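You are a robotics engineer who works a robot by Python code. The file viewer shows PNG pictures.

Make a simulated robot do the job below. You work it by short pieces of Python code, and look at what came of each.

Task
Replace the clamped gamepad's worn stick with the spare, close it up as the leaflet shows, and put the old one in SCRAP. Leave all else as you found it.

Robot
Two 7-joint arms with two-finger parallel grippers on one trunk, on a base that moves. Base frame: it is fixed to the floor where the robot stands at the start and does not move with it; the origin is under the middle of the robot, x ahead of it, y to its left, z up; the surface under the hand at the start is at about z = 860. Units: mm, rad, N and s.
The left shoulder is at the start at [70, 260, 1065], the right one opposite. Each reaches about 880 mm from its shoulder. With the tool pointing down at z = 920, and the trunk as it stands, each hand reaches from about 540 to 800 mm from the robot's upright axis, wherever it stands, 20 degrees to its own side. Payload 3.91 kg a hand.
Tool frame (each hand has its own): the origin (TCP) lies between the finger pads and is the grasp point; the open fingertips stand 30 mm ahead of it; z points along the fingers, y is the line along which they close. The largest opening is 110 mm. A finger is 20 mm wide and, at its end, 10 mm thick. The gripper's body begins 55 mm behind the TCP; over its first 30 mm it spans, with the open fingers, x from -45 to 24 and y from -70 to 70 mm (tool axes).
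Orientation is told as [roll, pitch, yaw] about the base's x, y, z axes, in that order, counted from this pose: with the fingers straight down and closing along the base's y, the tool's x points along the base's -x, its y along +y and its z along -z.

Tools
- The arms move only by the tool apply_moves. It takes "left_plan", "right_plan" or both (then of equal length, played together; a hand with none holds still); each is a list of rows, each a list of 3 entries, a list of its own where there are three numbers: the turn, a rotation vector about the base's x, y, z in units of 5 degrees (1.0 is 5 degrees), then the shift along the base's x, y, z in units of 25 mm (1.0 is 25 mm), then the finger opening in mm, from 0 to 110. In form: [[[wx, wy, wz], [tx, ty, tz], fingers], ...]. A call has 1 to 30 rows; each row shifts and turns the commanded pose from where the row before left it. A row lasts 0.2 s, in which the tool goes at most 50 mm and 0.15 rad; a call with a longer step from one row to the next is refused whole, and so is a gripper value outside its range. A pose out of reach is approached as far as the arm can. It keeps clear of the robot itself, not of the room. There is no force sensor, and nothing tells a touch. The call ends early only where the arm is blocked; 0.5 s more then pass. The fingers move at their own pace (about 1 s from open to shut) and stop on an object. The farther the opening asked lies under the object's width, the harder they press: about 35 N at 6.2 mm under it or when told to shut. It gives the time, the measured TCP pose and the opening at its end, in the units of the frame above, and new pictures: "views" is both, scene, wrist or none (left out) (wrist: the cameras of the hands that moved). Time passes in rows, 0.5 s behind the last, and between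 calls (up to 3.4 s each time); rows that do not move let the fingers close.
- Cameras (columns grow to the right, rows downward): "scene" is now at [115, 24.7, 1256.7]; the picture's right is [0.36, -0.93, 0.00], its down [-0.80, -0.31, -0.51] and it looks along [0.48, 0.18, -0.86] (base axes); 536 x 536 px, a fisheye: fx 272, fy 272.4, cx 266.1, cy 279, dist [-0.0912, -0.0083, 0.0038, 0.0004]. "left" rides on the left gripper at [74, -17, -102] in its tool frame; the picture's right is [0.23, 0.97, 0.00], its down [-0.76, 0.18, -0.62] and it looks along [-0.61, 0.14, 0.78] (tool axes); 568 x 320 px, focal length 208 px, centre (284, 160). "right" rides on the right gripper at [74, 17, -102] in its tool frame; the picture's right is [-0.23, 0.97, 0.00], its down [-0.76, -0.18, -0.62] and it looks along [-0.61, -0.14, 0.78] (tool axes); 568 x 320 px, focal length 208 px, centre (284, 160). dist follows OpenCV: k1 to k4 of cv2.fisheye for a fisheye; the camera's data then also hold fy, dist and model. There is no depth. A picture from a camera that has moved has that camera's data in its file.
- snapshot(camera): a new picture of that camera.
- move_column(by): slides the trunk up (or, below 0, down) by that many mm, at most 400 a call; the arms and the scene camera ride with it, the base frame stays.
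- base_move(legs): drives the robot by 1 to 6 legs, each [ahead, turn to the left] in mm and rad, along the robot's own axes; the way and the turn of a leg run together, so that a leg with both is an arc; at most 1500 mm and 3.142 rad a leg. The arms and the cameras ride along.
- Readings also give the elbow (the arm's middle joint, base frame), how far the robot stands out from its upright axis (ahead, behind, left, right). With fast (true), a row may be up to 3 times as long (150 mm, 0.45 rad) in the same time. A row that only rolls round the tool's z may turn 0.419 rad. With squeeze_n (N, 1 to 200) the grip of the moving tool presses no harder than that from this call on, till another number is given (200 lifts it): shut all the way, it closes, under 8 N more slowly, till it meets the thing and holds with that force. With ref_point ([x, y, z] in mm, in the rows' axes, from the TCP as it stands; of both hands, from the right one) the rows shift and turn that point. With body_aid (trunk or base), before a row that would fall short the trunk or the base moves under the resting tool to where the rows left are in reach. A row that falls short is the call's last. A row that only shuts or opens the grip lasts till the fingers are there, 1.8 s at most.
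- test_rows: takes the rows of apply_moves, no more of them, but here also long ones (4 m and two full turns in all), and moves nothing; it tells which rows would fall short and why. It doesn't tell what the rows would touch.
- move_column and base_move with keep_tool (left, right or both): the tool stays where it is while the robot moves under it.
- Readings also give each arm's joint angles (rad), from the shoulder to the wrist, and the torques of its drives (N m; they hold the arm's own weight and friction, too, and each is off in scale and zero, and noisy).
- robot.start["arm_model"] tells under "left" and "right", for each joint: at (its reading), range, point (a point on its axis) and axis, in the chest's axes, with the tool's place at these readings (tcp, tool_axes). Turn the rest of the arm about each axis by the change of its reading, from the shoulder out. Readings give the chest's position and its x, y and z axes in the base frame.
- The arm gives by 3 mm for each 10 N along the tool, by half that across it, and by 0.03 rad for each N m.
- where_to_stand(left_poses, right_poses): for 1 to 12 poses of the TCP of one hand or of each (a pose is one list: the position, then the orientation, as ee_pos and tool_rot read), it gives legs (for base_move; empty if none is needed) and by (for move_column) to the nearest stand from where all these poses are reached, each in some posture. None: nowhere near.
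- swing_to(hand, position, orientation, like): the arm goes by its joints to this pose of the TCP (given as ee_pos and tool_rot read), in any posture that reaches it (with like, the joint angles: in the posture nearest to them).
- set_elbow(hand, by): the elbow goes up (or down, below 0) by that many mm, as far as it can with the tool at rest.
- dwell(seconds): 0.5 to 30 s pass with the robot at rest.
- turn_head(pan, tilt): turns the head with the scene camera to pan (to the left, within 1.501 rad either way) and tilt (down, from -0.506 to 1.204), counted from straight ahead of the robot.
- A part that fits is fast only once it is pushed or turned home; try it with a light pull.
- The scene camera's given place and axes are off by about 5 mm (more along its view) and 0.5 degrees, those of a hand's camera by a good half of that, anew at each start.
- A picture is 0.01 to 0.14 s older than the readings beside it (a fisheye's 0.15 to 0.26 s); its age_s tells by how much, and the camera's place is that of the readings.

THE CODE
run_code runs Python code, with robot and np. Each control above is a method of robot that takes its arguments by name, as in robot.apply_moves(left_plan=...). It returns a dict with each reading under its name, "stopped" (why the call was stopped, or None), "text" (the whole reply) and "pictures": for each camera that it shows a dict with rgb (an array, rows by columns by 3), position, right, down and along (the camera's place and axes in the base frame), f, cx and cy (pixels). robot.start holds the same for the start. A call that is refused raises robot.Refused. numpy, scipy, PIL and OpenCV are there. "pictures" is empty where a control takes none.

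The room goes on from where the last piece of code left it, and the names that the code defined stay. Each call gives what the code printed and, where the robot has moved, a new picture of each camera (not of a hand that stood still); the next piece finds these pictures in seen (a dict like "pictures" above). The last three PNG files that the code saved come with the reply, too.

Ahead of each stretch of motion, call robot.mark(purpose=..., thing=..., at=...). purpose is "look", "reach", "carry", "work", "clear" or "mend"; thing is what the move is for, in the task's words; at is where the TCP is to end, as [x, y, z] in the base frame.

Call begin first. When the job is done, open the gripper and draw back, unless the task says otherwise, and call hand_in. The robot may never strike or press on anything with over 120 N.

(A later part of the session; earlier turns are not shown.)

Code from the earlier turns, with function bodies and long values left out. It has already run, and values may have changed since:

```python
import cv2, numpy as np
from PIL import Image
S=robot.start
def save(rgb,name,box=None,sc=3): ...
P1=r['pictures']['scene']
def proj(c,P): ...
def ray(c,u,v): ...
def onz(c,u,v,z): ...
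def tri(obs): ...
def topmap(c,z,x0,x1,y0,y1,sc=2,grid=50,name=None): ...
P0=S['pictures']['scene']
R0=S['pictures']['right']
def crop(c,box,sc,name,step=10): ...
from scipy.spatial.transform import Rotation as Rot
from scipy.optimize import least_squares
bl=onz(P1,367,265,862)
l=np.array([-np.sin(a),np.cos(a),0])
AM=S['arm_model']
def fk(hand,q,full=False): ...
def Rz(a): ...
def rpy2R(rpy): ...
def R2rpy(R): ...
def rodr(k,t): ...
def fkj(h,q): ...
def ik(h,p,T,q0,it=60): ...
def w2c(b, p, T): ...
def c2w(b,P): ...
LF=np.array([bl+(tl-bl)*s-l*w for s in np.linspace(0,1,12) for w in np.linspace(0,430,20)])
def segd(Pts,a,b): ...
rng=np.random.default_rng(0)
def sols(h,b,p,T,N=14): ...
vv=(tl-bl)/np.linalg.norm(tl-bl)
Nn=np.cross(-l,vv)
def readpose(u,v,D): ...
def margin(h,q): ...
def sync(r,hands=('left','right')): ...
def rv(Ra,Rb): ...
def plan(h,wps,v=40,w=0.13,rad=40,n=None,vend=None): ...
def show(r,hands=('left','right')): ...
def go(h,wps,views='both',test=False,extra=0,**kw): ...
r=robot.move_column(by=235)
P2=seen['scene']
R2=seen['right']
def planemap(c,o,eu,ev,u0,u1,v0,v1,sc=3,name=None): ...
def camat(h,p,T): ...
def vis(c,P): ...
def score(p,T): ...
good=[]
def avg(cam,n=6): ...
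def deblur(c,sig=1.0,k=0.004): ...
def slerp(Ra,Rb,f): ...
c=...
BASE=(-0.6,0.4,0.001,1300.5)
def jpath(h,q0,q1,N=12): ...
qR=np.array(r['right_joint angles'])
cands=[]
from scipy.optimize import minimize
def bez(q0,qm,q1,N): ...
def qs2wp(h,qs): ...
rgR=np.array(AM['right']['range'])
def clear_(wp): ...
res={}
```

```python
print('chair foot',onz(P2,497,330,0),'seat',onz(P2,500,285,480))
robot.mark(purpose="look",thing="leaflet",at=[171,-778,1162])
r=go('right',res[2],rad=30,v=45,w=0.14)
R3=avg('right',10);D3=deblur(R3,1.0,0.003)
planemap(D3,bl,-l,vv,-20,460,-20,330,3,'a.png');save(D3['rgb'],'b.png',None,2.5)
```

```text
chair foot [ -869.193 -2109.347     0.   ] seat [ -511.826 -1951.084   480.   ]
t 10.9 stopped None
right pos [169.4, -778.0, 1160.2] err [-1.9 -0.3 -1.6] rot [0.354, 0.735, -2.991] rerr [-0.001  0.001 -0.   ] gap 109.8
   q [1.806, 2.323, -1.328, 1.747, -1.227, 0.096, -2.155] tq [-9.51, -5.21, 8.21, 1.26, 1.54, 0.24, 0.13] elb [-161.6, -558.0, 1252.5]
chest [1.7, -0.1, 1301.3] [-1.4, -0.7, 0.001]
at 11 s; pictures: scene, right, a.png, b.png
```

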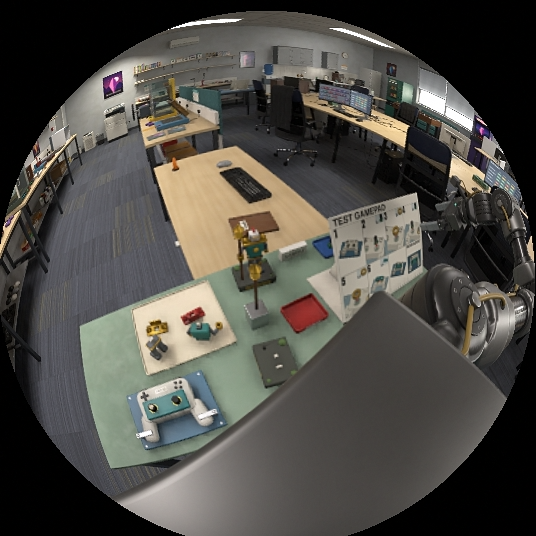

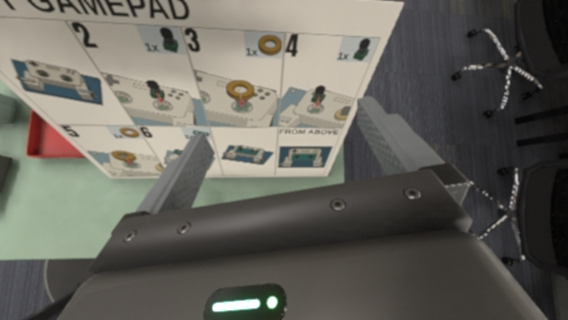

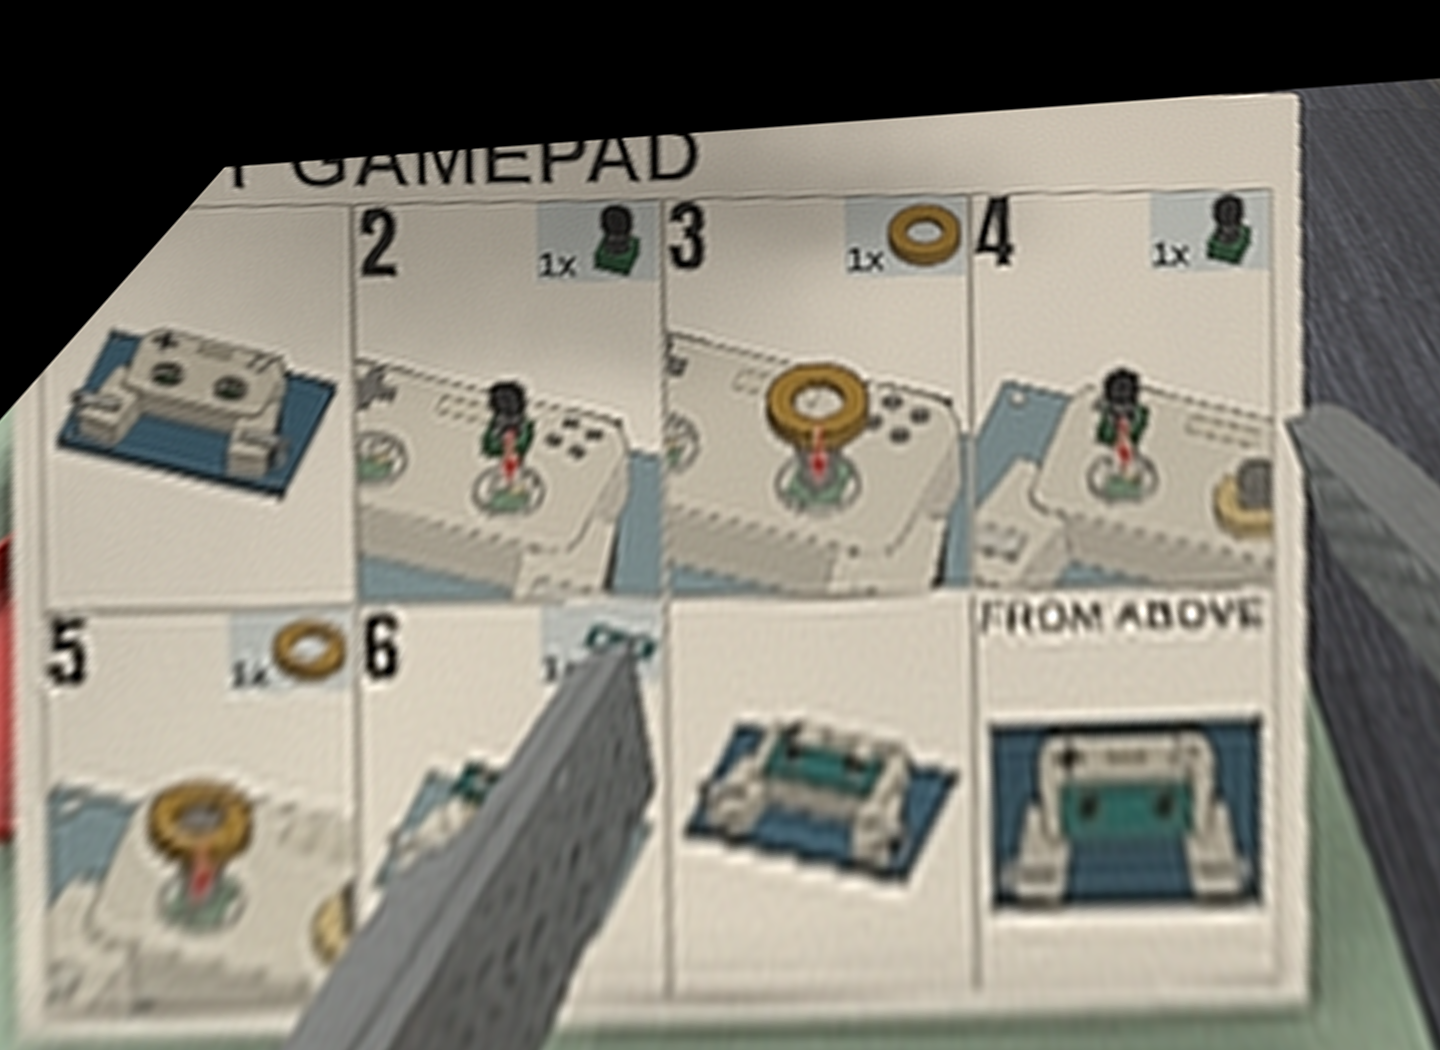

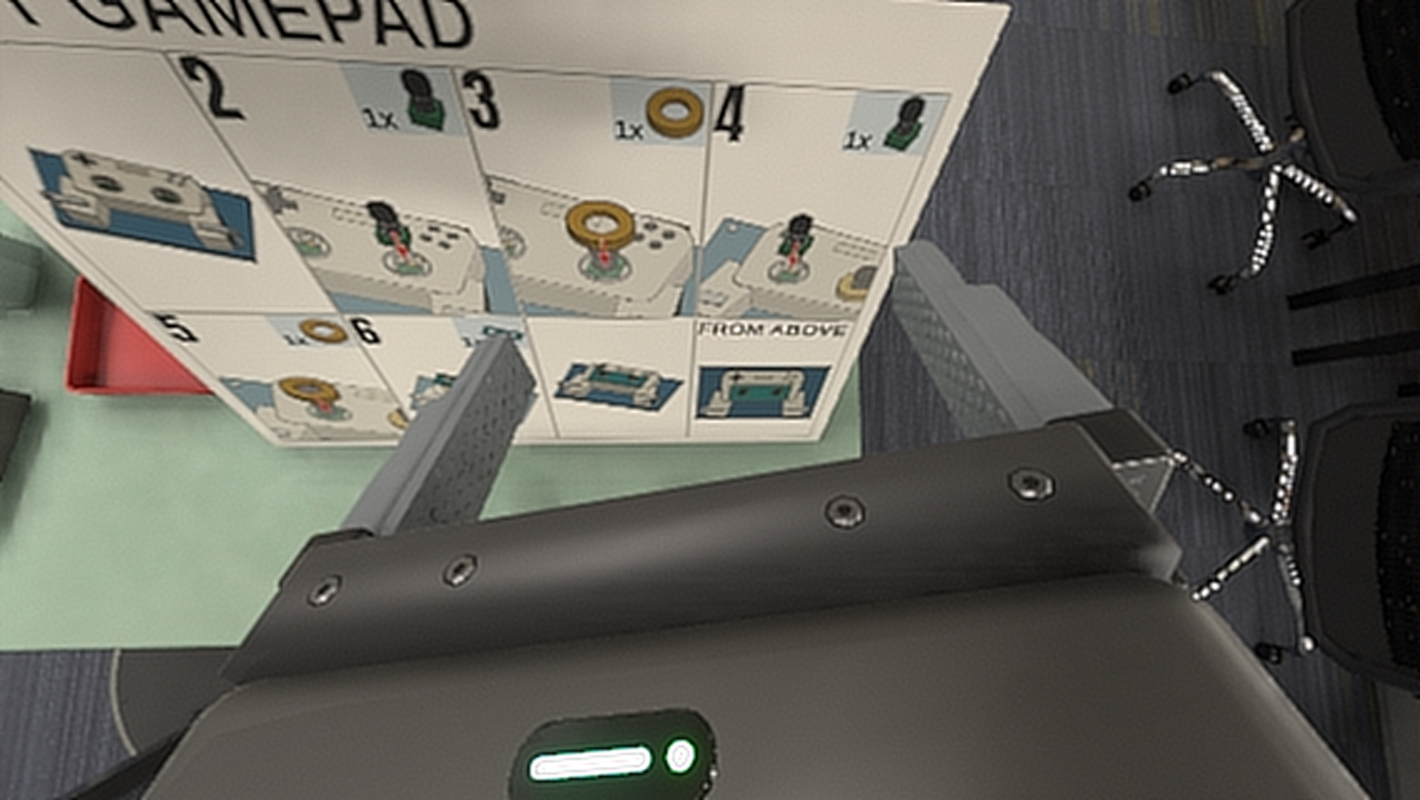

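```python
R3=avg('right',24);D3=deblur(R3,1.0,0.0015)
planemap(D3,bl,-l,vv,95,410,125,275,4.6,'a.png')
a=crop(D3,(130,20,190,125),9,None,0);b=crop(D3,(295,20,385,125),9,None,0)
Image.fromarray(np.hstack([a,b])).save('b.png')
P3=avg('scene',8);crop(P3,(115,365,235,460),10,'c.png')
```

```text
at 11 s; pictures: a.png, b.png, c.png
```

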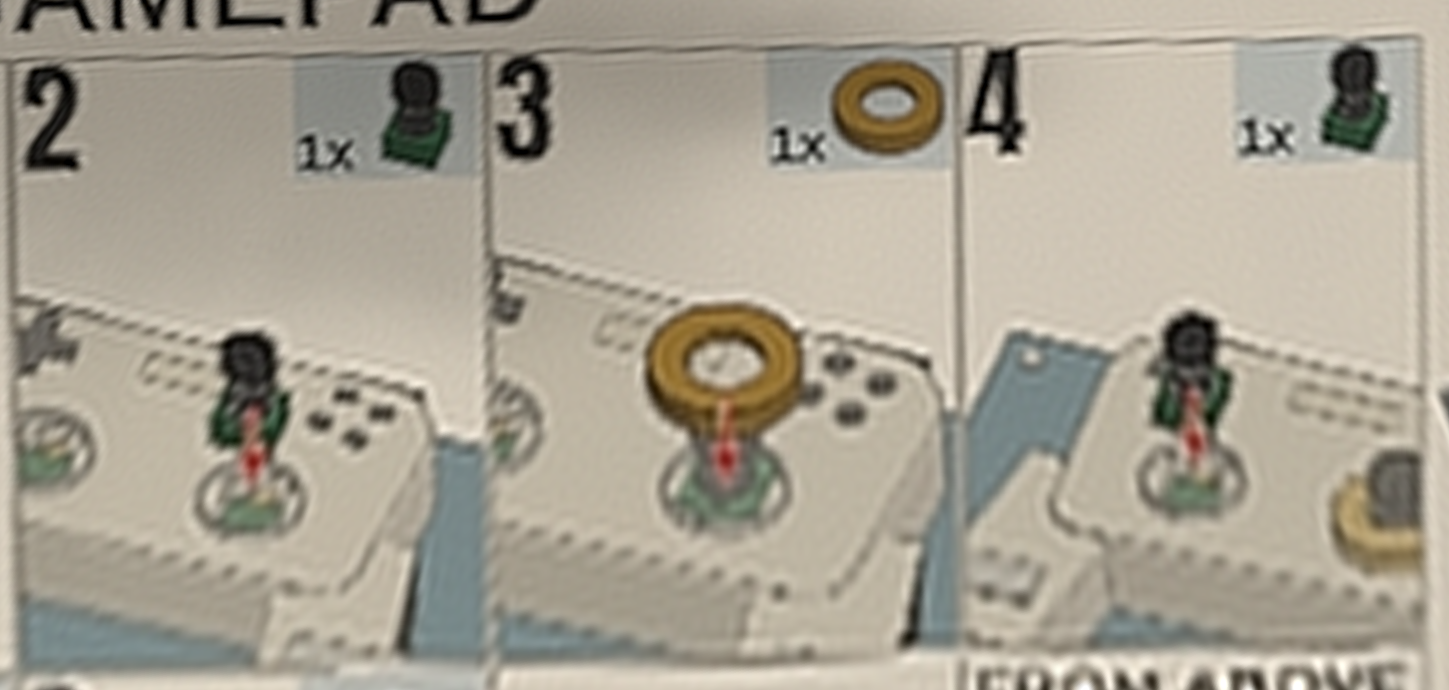

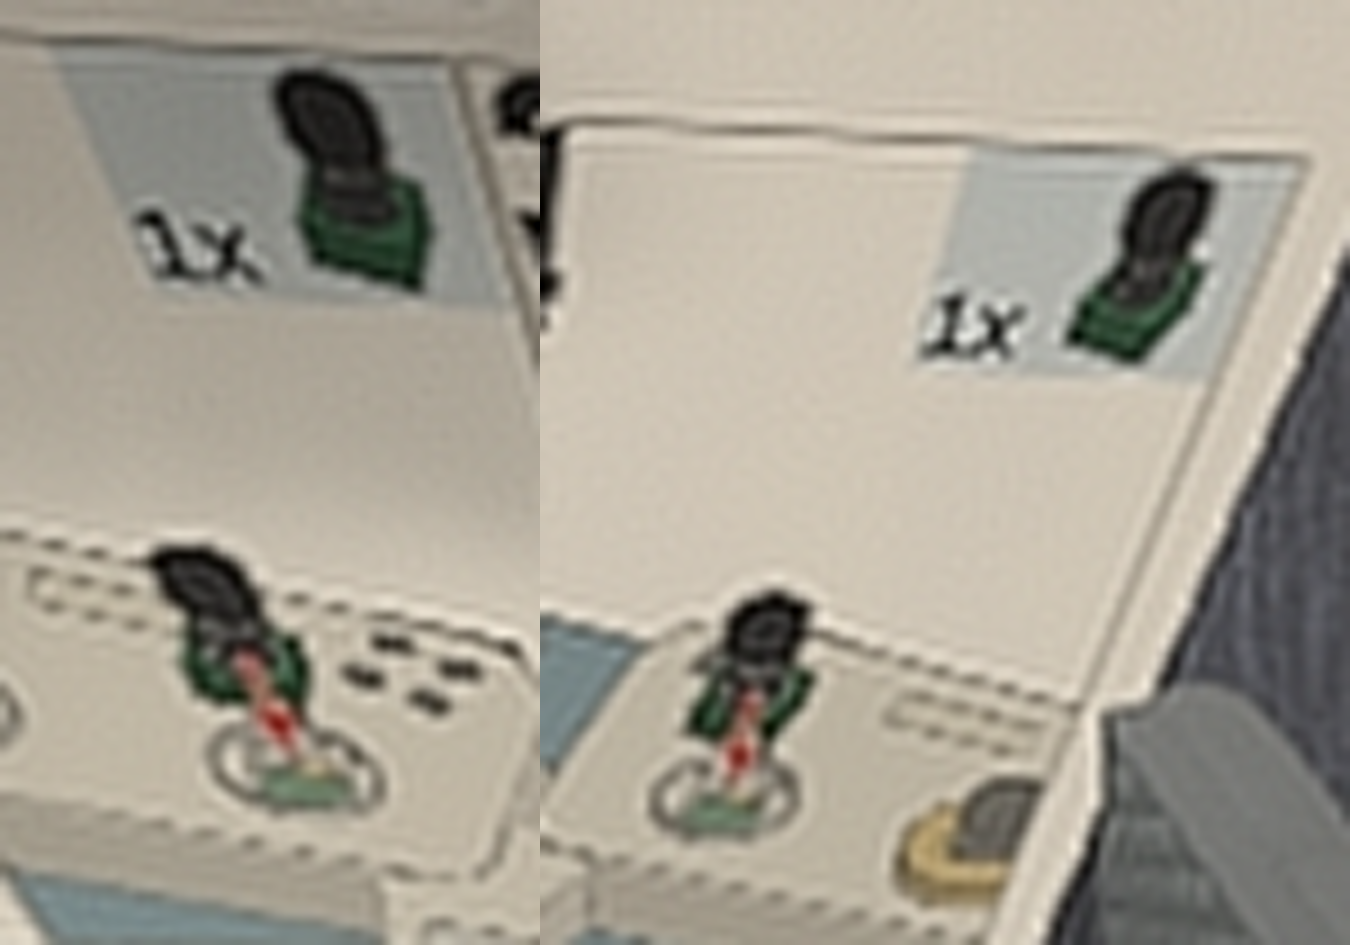

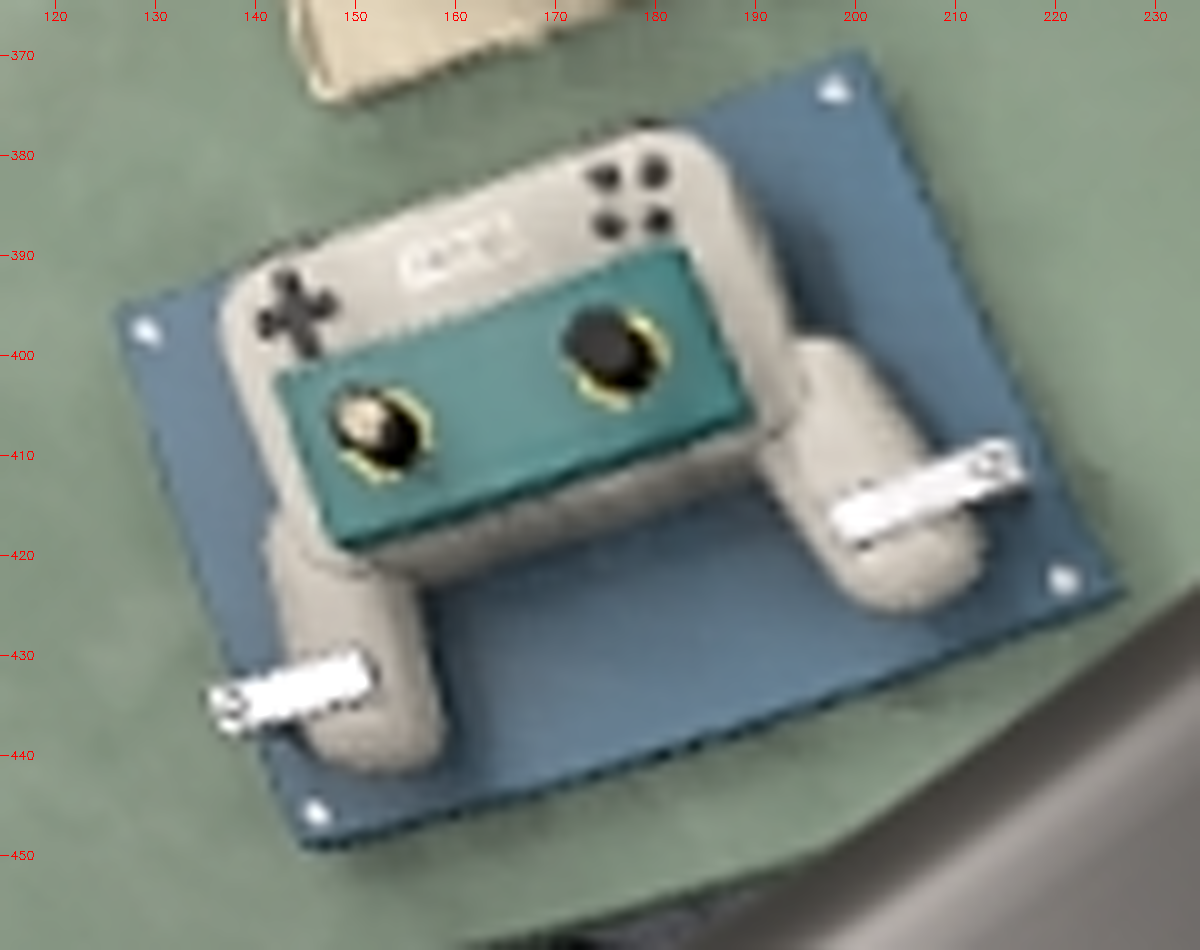

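```python
sync(r,('left',))
YC=-0.26-np.pi/2
wp=[([385,75,1090],rpy2R([0,0,YC]),80)]
t=go('left',wp,test=True)
if 'every row' in t['text']:
    robot.mark(purpose="reach",thing="gamepad's cover",at=[358,22,945])
    r=go('left',wp,v=42,w=0.14)
    L1=avg('left',8);L1['r']=r
    save(L1['rgb'],'a.png',None,2.5)
```

```text
16 every row is in reach
t 15.0 stopped None
left pos [386.9, 74.8, 1088.6] err [ 1.9 -0.2 -1.4] rot [0.002, 0.002, -1.833] rerr [ 0.001 -0.002 -0.002] gap 79.7
   q [2.129, 0.101, -2.075, 2.211, -0.906, 0.204, 1.775] tq [16.99, 2.19, 6.74, -2.18, -0.25, 0.03, 0.05] elb [403.4, 272.2, 1488.5]
chest [0.2, -0.1, 1300.5] [-1.4, -0.7, 0.001]
at 15 s; pictures: scene, left, a.png
```

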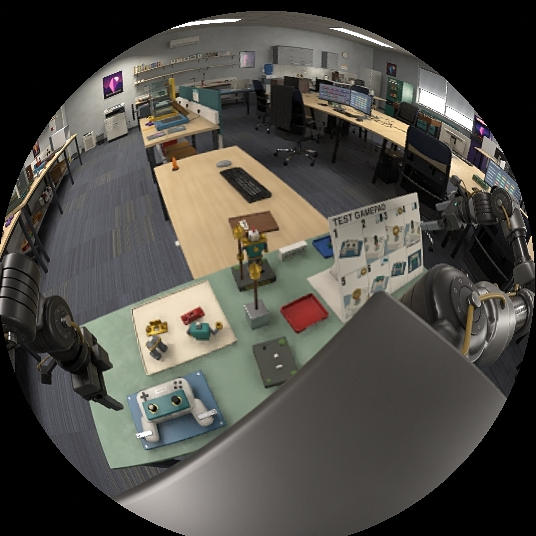

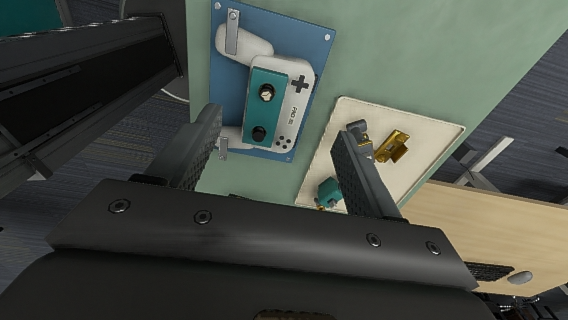

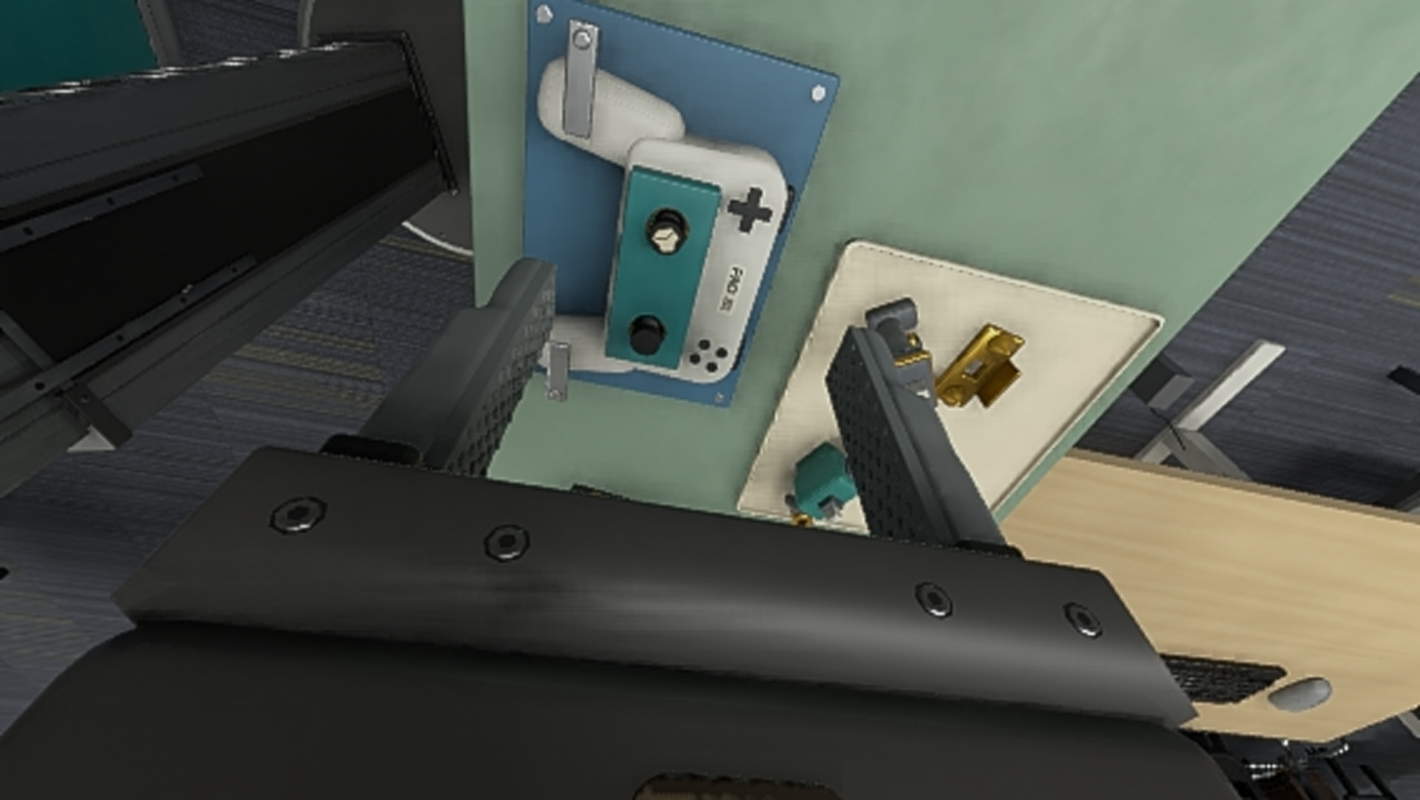

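```python
def blob(c,u,v,rad,sign=1,it=3):
    g=c['rgb'].astype(float).mean(2) if sign!=2 else c['rgb'].astype(float)[...,0]
    s=1 if sign>0 else -1
    for k in range(it):
        yy,xx=np.mgrid[int(v-rad-1):int(v+rad+3),int(u-rad-1):int(u+rad+3)]
        m=(np.hypot(xx-u,yy-v)<=rad)&(yy>=0)&(xx>=0)&(yy<g.shape[0])&(xx<g.shape[1]);xx=xx[m];yy=yy[m];val=s*g[yy,xx]
        ring=np.hypot(xx-u,yy-v)>rad-1.2;bg=np.median(val[ring]);w=np.clip(val-bg-0.25*(val.max()-bg),0,None)
        u,v=(w*xx).sum()/w.sum(),(w*yy).sum()/w.sum()
    return (round(u,2),round(v,2))
crop(L1,(200,0,345,170),7,'a.png')
crop(P0,(225,215,395,365),7.5,'b.png')
D2=deblur(c if False else R2,1.0,0.01)
crop(D2,(225,0,400,150),7.5,'c.png')
```

```text
at 15 s; pictures: a.png, b.png, c.png
```

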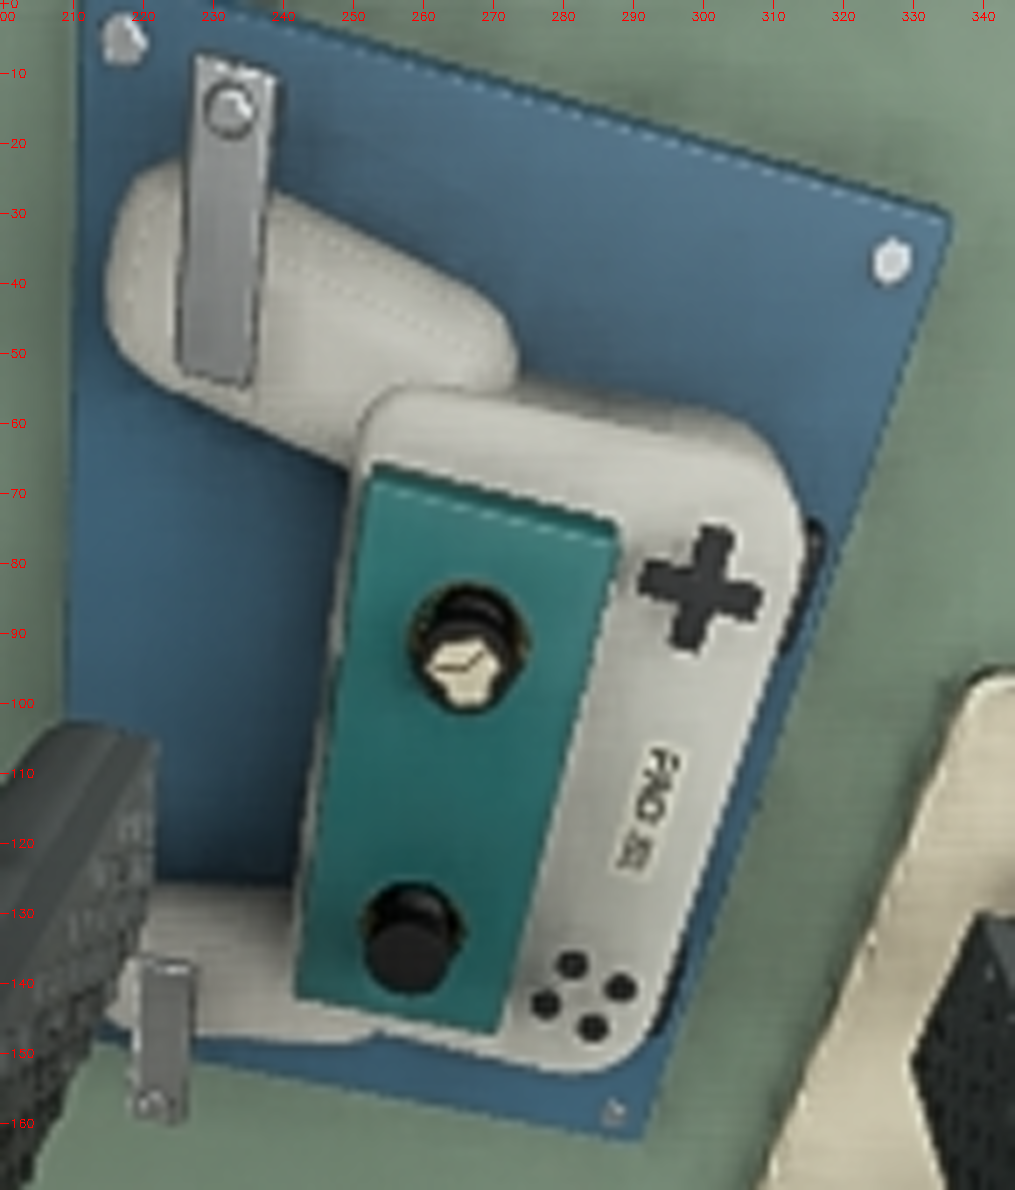

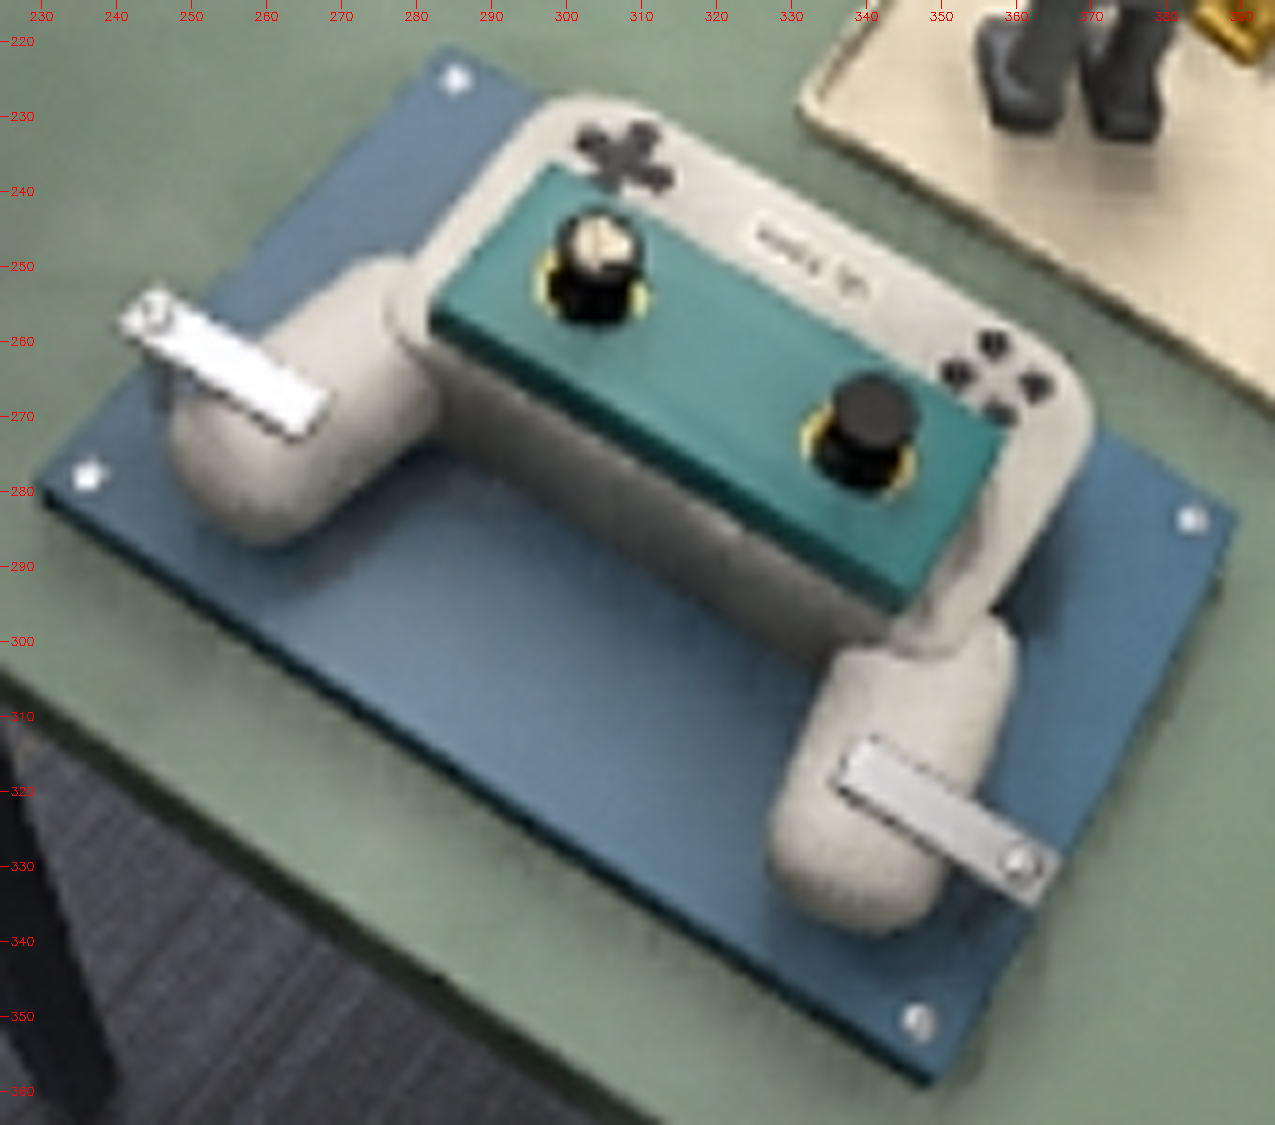

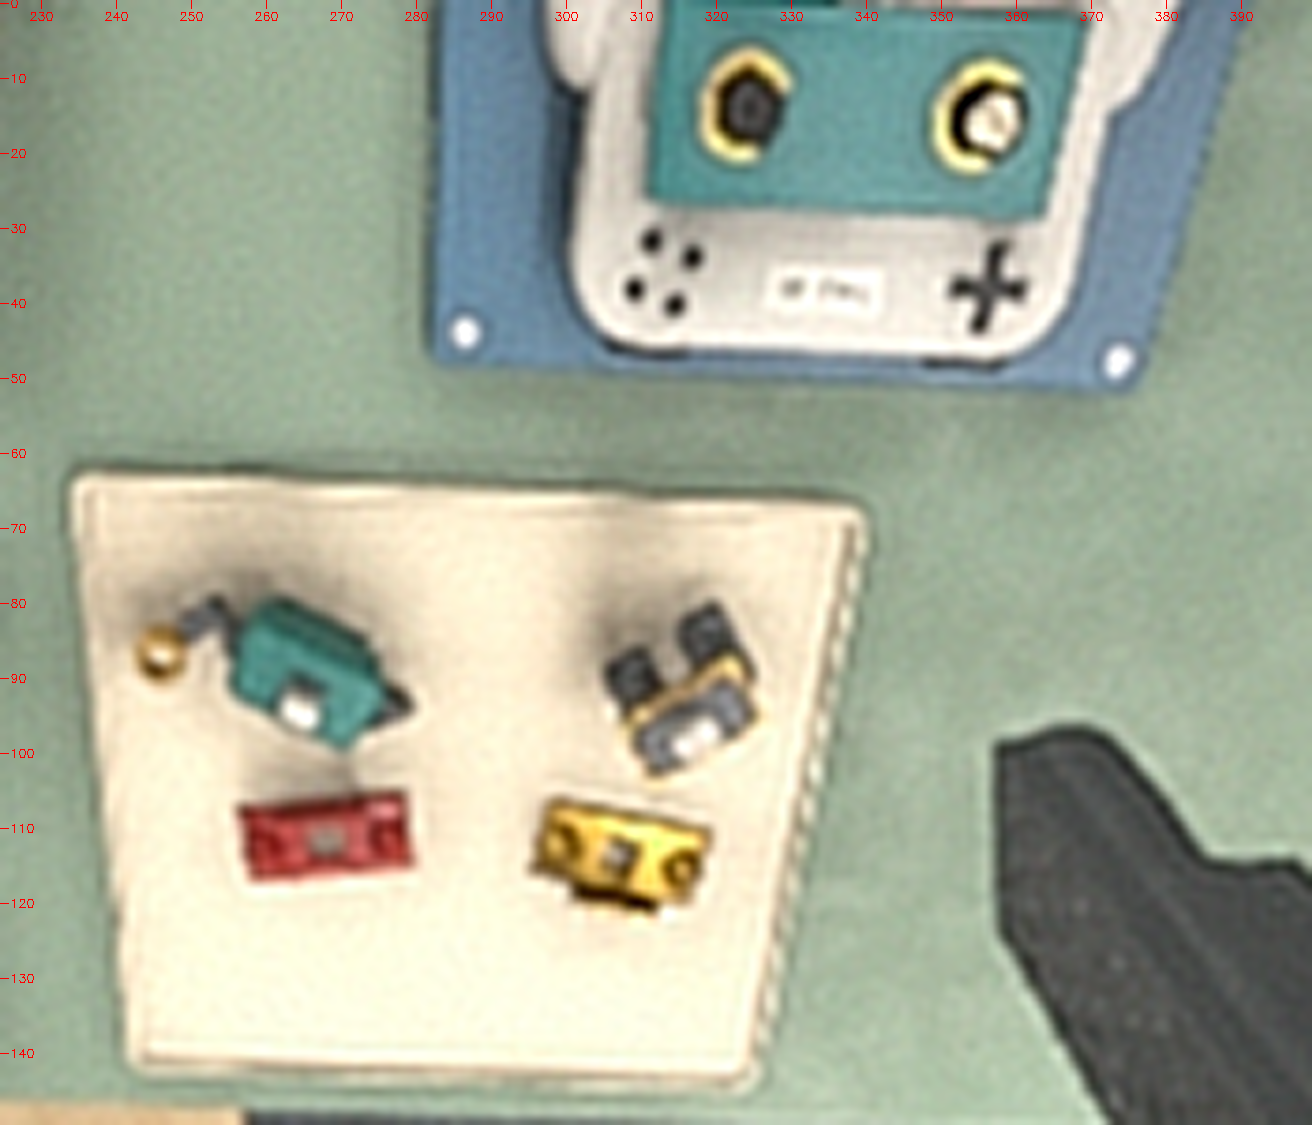

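```python
def cp(x0,y0,sc): return lambda X,Y:(x0+X/sc-0.5,y0+Y/sc-0.5)
VIEWS={};OBS={}
def addview(nm,c,cam): VIEWS[nm]=(c,cam);OBS[nm]={}
addview('L1',L1,'left');addview('P0',P0,'scene');addview('P1',P1,'scene');addview('P3',P3,'scene');addview('R0',R0,'right');addview('R2',R2,'right')
f=cp(200,0,7);OBS['L1']=dict(sFL=f(892,260),sNL=f(125,39),sFR=f(615,1112),dp=f(701,590),bNL=f(573,965),bNR=f(546,1003),bFL=f(621,988),bFR=f(594,1027),cL=f(230,110),cR=f(152,1103),
  kNL=f(369,479),kFL=f(620,538),kFR=f(496,1035),kNR=f(296,997),tL=f(464,668),tR=f(407,957))
f=cp(225,215,7.5);OBS['P0']=dict(sFL=f(456,79),sNL=f(87,476),sFR=f(1192,519),sNR=f(919,1021),dp=f(624,157),bNL=f(957,373),bFL=f(994,343),bFR=f(1037,384),cL=f(153,314),cR=f(1020,861),
  kNL=f(430,305),kFL=f(551,163),kFR=f(1008,429),kNR=f(902,598),tL=f(601,244),tR=f(877,408))
f=cp(225,0,7.5);OBS['R2']=dict(sFL=f(1119,361),sFR=f(466,332),dp=f(988,288),bNL=f(692,256),bNR=f(653,241),bFL=f(675,304),bFR=f(635,290),kFL=f(1045,219),kFR=f(647,201),tL=f(995,121),tR=f(750,108))
f=cp(270,0,7);OBS['R0']=dict(sFL=f(1093,554),sFR=f(132,518),dp=f(947,475),bNL=f(489,433),bNR=f(428,410),bFL=f(456,500),bFR=f(397,479),kFL=f(1065,383),kFR=f(425,362),kNL=f(1192,64),kNR=f(472,35),tL=f(1022,241),tR=f(620,218))
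f=cp(70,310,8);OBS['P1']=dict(sFL=f(93,395),sNL=f(201,938),sFR=f(811,122),sNR=f(1029,693),dp=f(206,345),bNL=f(529,244),bNR=f(583,238),bFL=f(533,191),bFR=f(586,186),cL=f(97,793),cR=f(931,529),
  kFL=f(167,409),kNL=f(200,600),kFR=f(593,250),kNR=f(648,452),tL=f(233,444),tR=f(486,354))
f=cp(115,365,10);OBS['P3']=dict(sFL=f(146,330),sNL=f(317,812),sFR=f(834,90),sNR=f(1064,580),dp=f(297,314),bNL=f(609,224),bNR=f(657,220),bFL=f(604,177),bFR=f(655,172),cL=f(232,706),cR=f(990,464),tL=f(362,416),tR=f(601,341))
def corr(c,m,e=None):
    Rc=np.stack([c['right'],c['down'],c['along']],1);U,_,V=np.linalg.svd(Rc);Rc=U@V
    p=np.array(c['position'])+Rc@m[:3];Rn=Rc@Rot.from_rotvec(m[3:6]).as_matrix()
    if e is not None: p=p+e[:3];Rn=Rot.from_rotvec(e[3:6]).as_matrix()@Rn
    d=dict(c);d.update(position=p,right=Rn[:,0],down=Rn[:,1],along=Rn[:,2])
    if len(m)>6:
        d['f']=c['f']*(1+m[6])
        if 'fy' in c:d['fy']=c['fy']*(1+m[6])
    return d
MOUNT={k:np.zeros(7) for k in['left','right','scene']};PT={};VERR={}
EXTRA=[]
def BA(verbose=True,fs=0.003):
    names=sorted({k for o in OBS.values() for k in o if sum(k in o2 for o2 in OBS.values())>=2});vs=list(VIEWS);cams=['left','right','scene']
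    for k in names:
        if k not in PT:PT[k]=tri([(VIEWS[v][0],*OBS[v][k]) for v in vs if k in OBS[v]])[0]
    sm={'left':np.r_[2.5,2.5,3.5,[.006]*3,fs],'right':np.r_[2.5,2.5,3.5,[.006]*3,fs],'scene':np.r_[5,5,7,[.01]*3,fs]};se=np.r_[[0.8]*3,[0.0012]*3]
    x0=np.r_[np.concatenate([MOUNT[k]/sm[k] for k in cams]),np.zeros(6*len(vs)),np.concatenate([PT[k] for k in names])]
    def unpack(x):
        M={k:x[7*i:7*i+7]*sm[k] for i,k in enumerate(cams)};E={v:x[21+6*i:27+6*i]*se for i,v in enumerate(vs)};P=dict(zip(names,x[21+6*len(vs):].reshape(-1,3)));return M,E,P
    def res(x,rep=False):
        M,E,P=unpack(x);o=[x[:21+6*len(vs)]]
        for v in vs:
            c=corr(VIEWS[v][0],M[VIEWS[v][1]],E[v]);ks=[k for k in OBS[v] if k in P]
            if not ks: continue
            d=proj(c,np.array([P[k] for k in ks]))-np.array([OBS[v][k] for k in ks]);o.append(d.ravel()/0.3)
            if rep:print(v,'rms',np.sqrt((d**2).mean()).round(2),'worst',ks[np.abs(d).max(1).argmax()],np.abs(d).max().round(2),'err',E[v][:3].round(1),E[v][3:].round(4))
        for fn in EXTRA:o.append(fn(M,E,P))
        return np.concatenate(o)
    s=least_squares(res,x0,loss='soft_l1',f_scale=2.0);M,E,P=unpack(s.x);MOUNT.update(M);PT.update(P);VERR.update(E)
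    cov=np.linalg.inv(s.jac.T@s.jac);sd=np.sqrt(np.diag(cov))
    if verbose:
        res(s.x,True)
        for i,k in enumerate(cams):print(k,M[k][:3].round(1),M[k][3:].round(4),'sd',(sd[7*i:7*i+7]*sm[k]).round(4))
        for i,k in enumerate(names):print(k,P[k].round(1),sd[21+6*len(vs)+3*i:][:3].round(1))
def V(nm): return corr(VIEWS[nm][0],MOUNT[VIEWS[nm][1]],VERR.get(nm))
BA()
```

```text
L1 rms 0.17 worst kNR 0.67 err [ 0.1  0.  -0. ] [ 0. -0.  0.]
P0 rms 0.23 worst kNR 0.86 err [-0.3 -0.2 -0.3] [ 0.  0. -0.]
P1 rms 0.15 worst kNR 0.38 err [0.2 0.  0.2] [-0.    -0.     0.001]
P3 rms 0.09 worst sFR 0.22 err [-0.1 -0.2 -0. ] [-0.  0. -0.]
R0 rms 0.19 worst kNR 0.47 err [0.1 0.6 0.1] [ 0. -0. -0.]
R2 rms 0.12 worst tR 0.4 err [-0.1 -0.2 -0. ] [-0.  0. -0.]
left [ 1.4 -0.4  0.7] [0.002 0.005 0.    0.001] sd [1.929 1.906 2.431 0.004 0.005 0.004 0.003]
right [ 4.9 -0.4 -3.4] [-0.004 -0.002  0.006  0.001] sd [1.921 1.829 2.301 0.004 0.004 0.004 0.003]
scene [5.6 3.  5.7] [-0.006  0.003 -0.006 -0.   ] sd [1.535 1.901 2.382 0.003 0.003 0.003 0.002]
bFL [391.1 -34.6 906.2] [1.8 1.7 3. ]
bFR [384.5 -45.5 906.1] [1.8 1.7 3. ]
bNL [380.3 -27.9 906.3] [1.8 1.7 3. ]
bNR [373.8 -38.5 906. ] [1.8 1.7 3. ]
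cL [331.8 134.5 906.3] [1.7 1.7 2.9]
cR [276.3 -63.7 907.1] [1.5 1.5 3.1]
dp [408.3  55.6 906.1] [1.9 1.8 2.9]
kFL [392.7  68.9 916. ] [1.8 1.7 2.8]
kFR [362.8 -39.7 916.6] [1.7 1.6 2.9]
kNL [348.6  80.6 915.9] [1.7 1.7 2.8]
kNR [318.8 -27.7 914.8] [1.6 1.5 3. ]
sFL [446.1 105.1 871.5] [2.2 2.  3.1]
sFR [389.3 -96.9 872.7] [1.9 1.8 3.2]
sNL [308.6 143.1 872.1] [1.7 1.8 3. ]
sNR [251.3 -58.7 875.9] [1.8 1.4 4.3]
tL [364.1  51.2 930.7] [1.7 1.6 2.8]
tR [346.6 -10.3 930.4] [1.6 1.6 2.9]
at 15 s; pictures: none, as the robot has not moved
```

```python
YG=-0.271;nG=np.array([np.cos(YG),np.sin(YG),0]);lG=np.array([-np.sin(YG),np.cos(YG),0])
YC=YG-np.pi/2
r=go('left',[([356,21,975],rpy2R([0,0,YC]),62)],v=30,views='wrist')
L2=avg('left',8);L2['r']=r
crop(L2,(170,0,400,200),6,'a.png')
```

```text
t 16.9 stopped None
left pos [356.6, 19.1, 976.3] err [ 0.6 -1.9  1.3] rot [-0.003, 0.005, -1.843] rerr [ 0.006  0.002 -0.001] gap 65.9
   q [1.862, -0.134, -2.161, 2.091, -0.89, -0.031, 1.854] tq [17.22, 2.28, 6.89, -0.66, -0.26, 0.03, 0.08] elb [428.9, 183.6, 1391.3]
chest [0.2, -0.6, 1300.5] [-1.4, -0.7, 0.001]
at 17 s; pictures: scene, left, a.png
```

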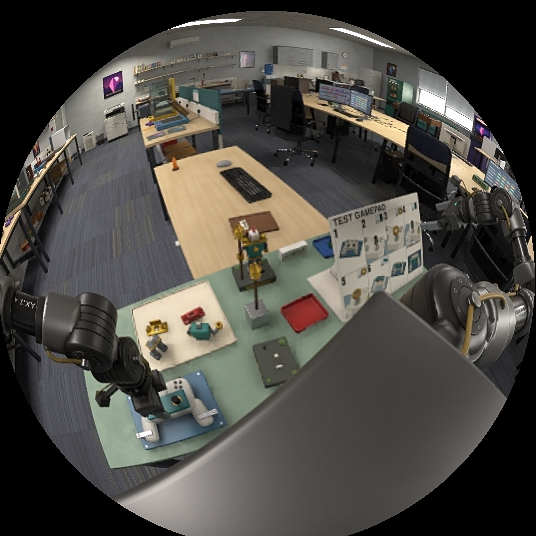

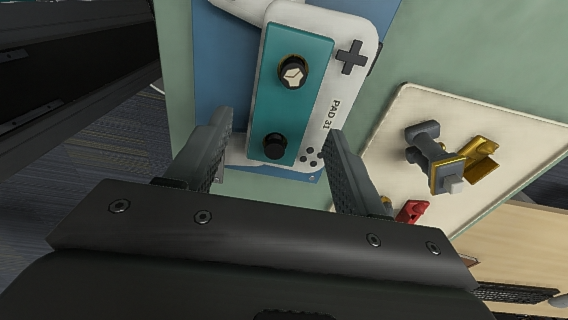

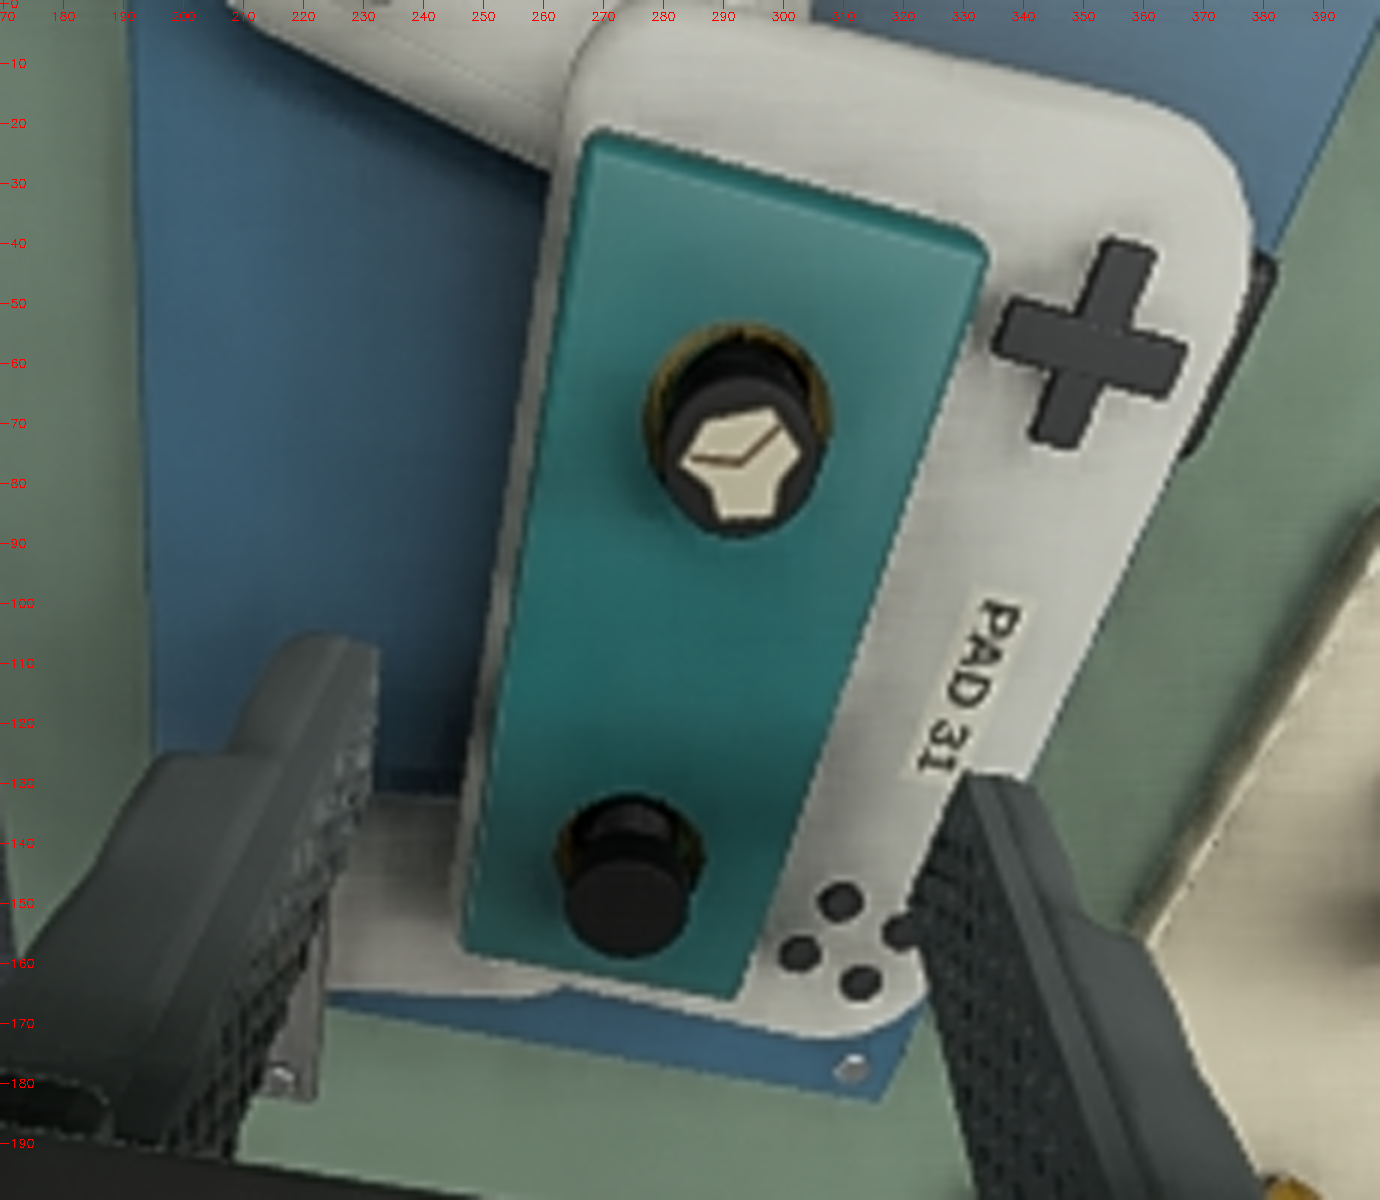

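```python
L0=S['pictures']['left']
def gam(c,g=0.6):
    d=dict(c);d['rgb']=(255*(c['rgb']/255.)**g).astype(np.uint8);return d
ims=[[crop(gam(L0),(170,92,210,132),11,None),crop(gam(L1),(194,96,234,136),11,None),crop(gam(L2),(204,98,244,138),11,None)],
     [crop(gam(L0),(340,126,380,166),11,None),crop(gam(L1),(322,122,362,162),11,None),crop(gam(L2),(312,120,352,160),11,None)]]
Image.fromarray(np.vstack([np.hstack(x) for x in ims])).save('a.png')
print(L2['position'],r['pictures']['left']['position'])
```

```text
[ 359.1   93.1 1077.7] [ 359.1   93.1 1077.7]
at 17 s; pictures: a.png
```

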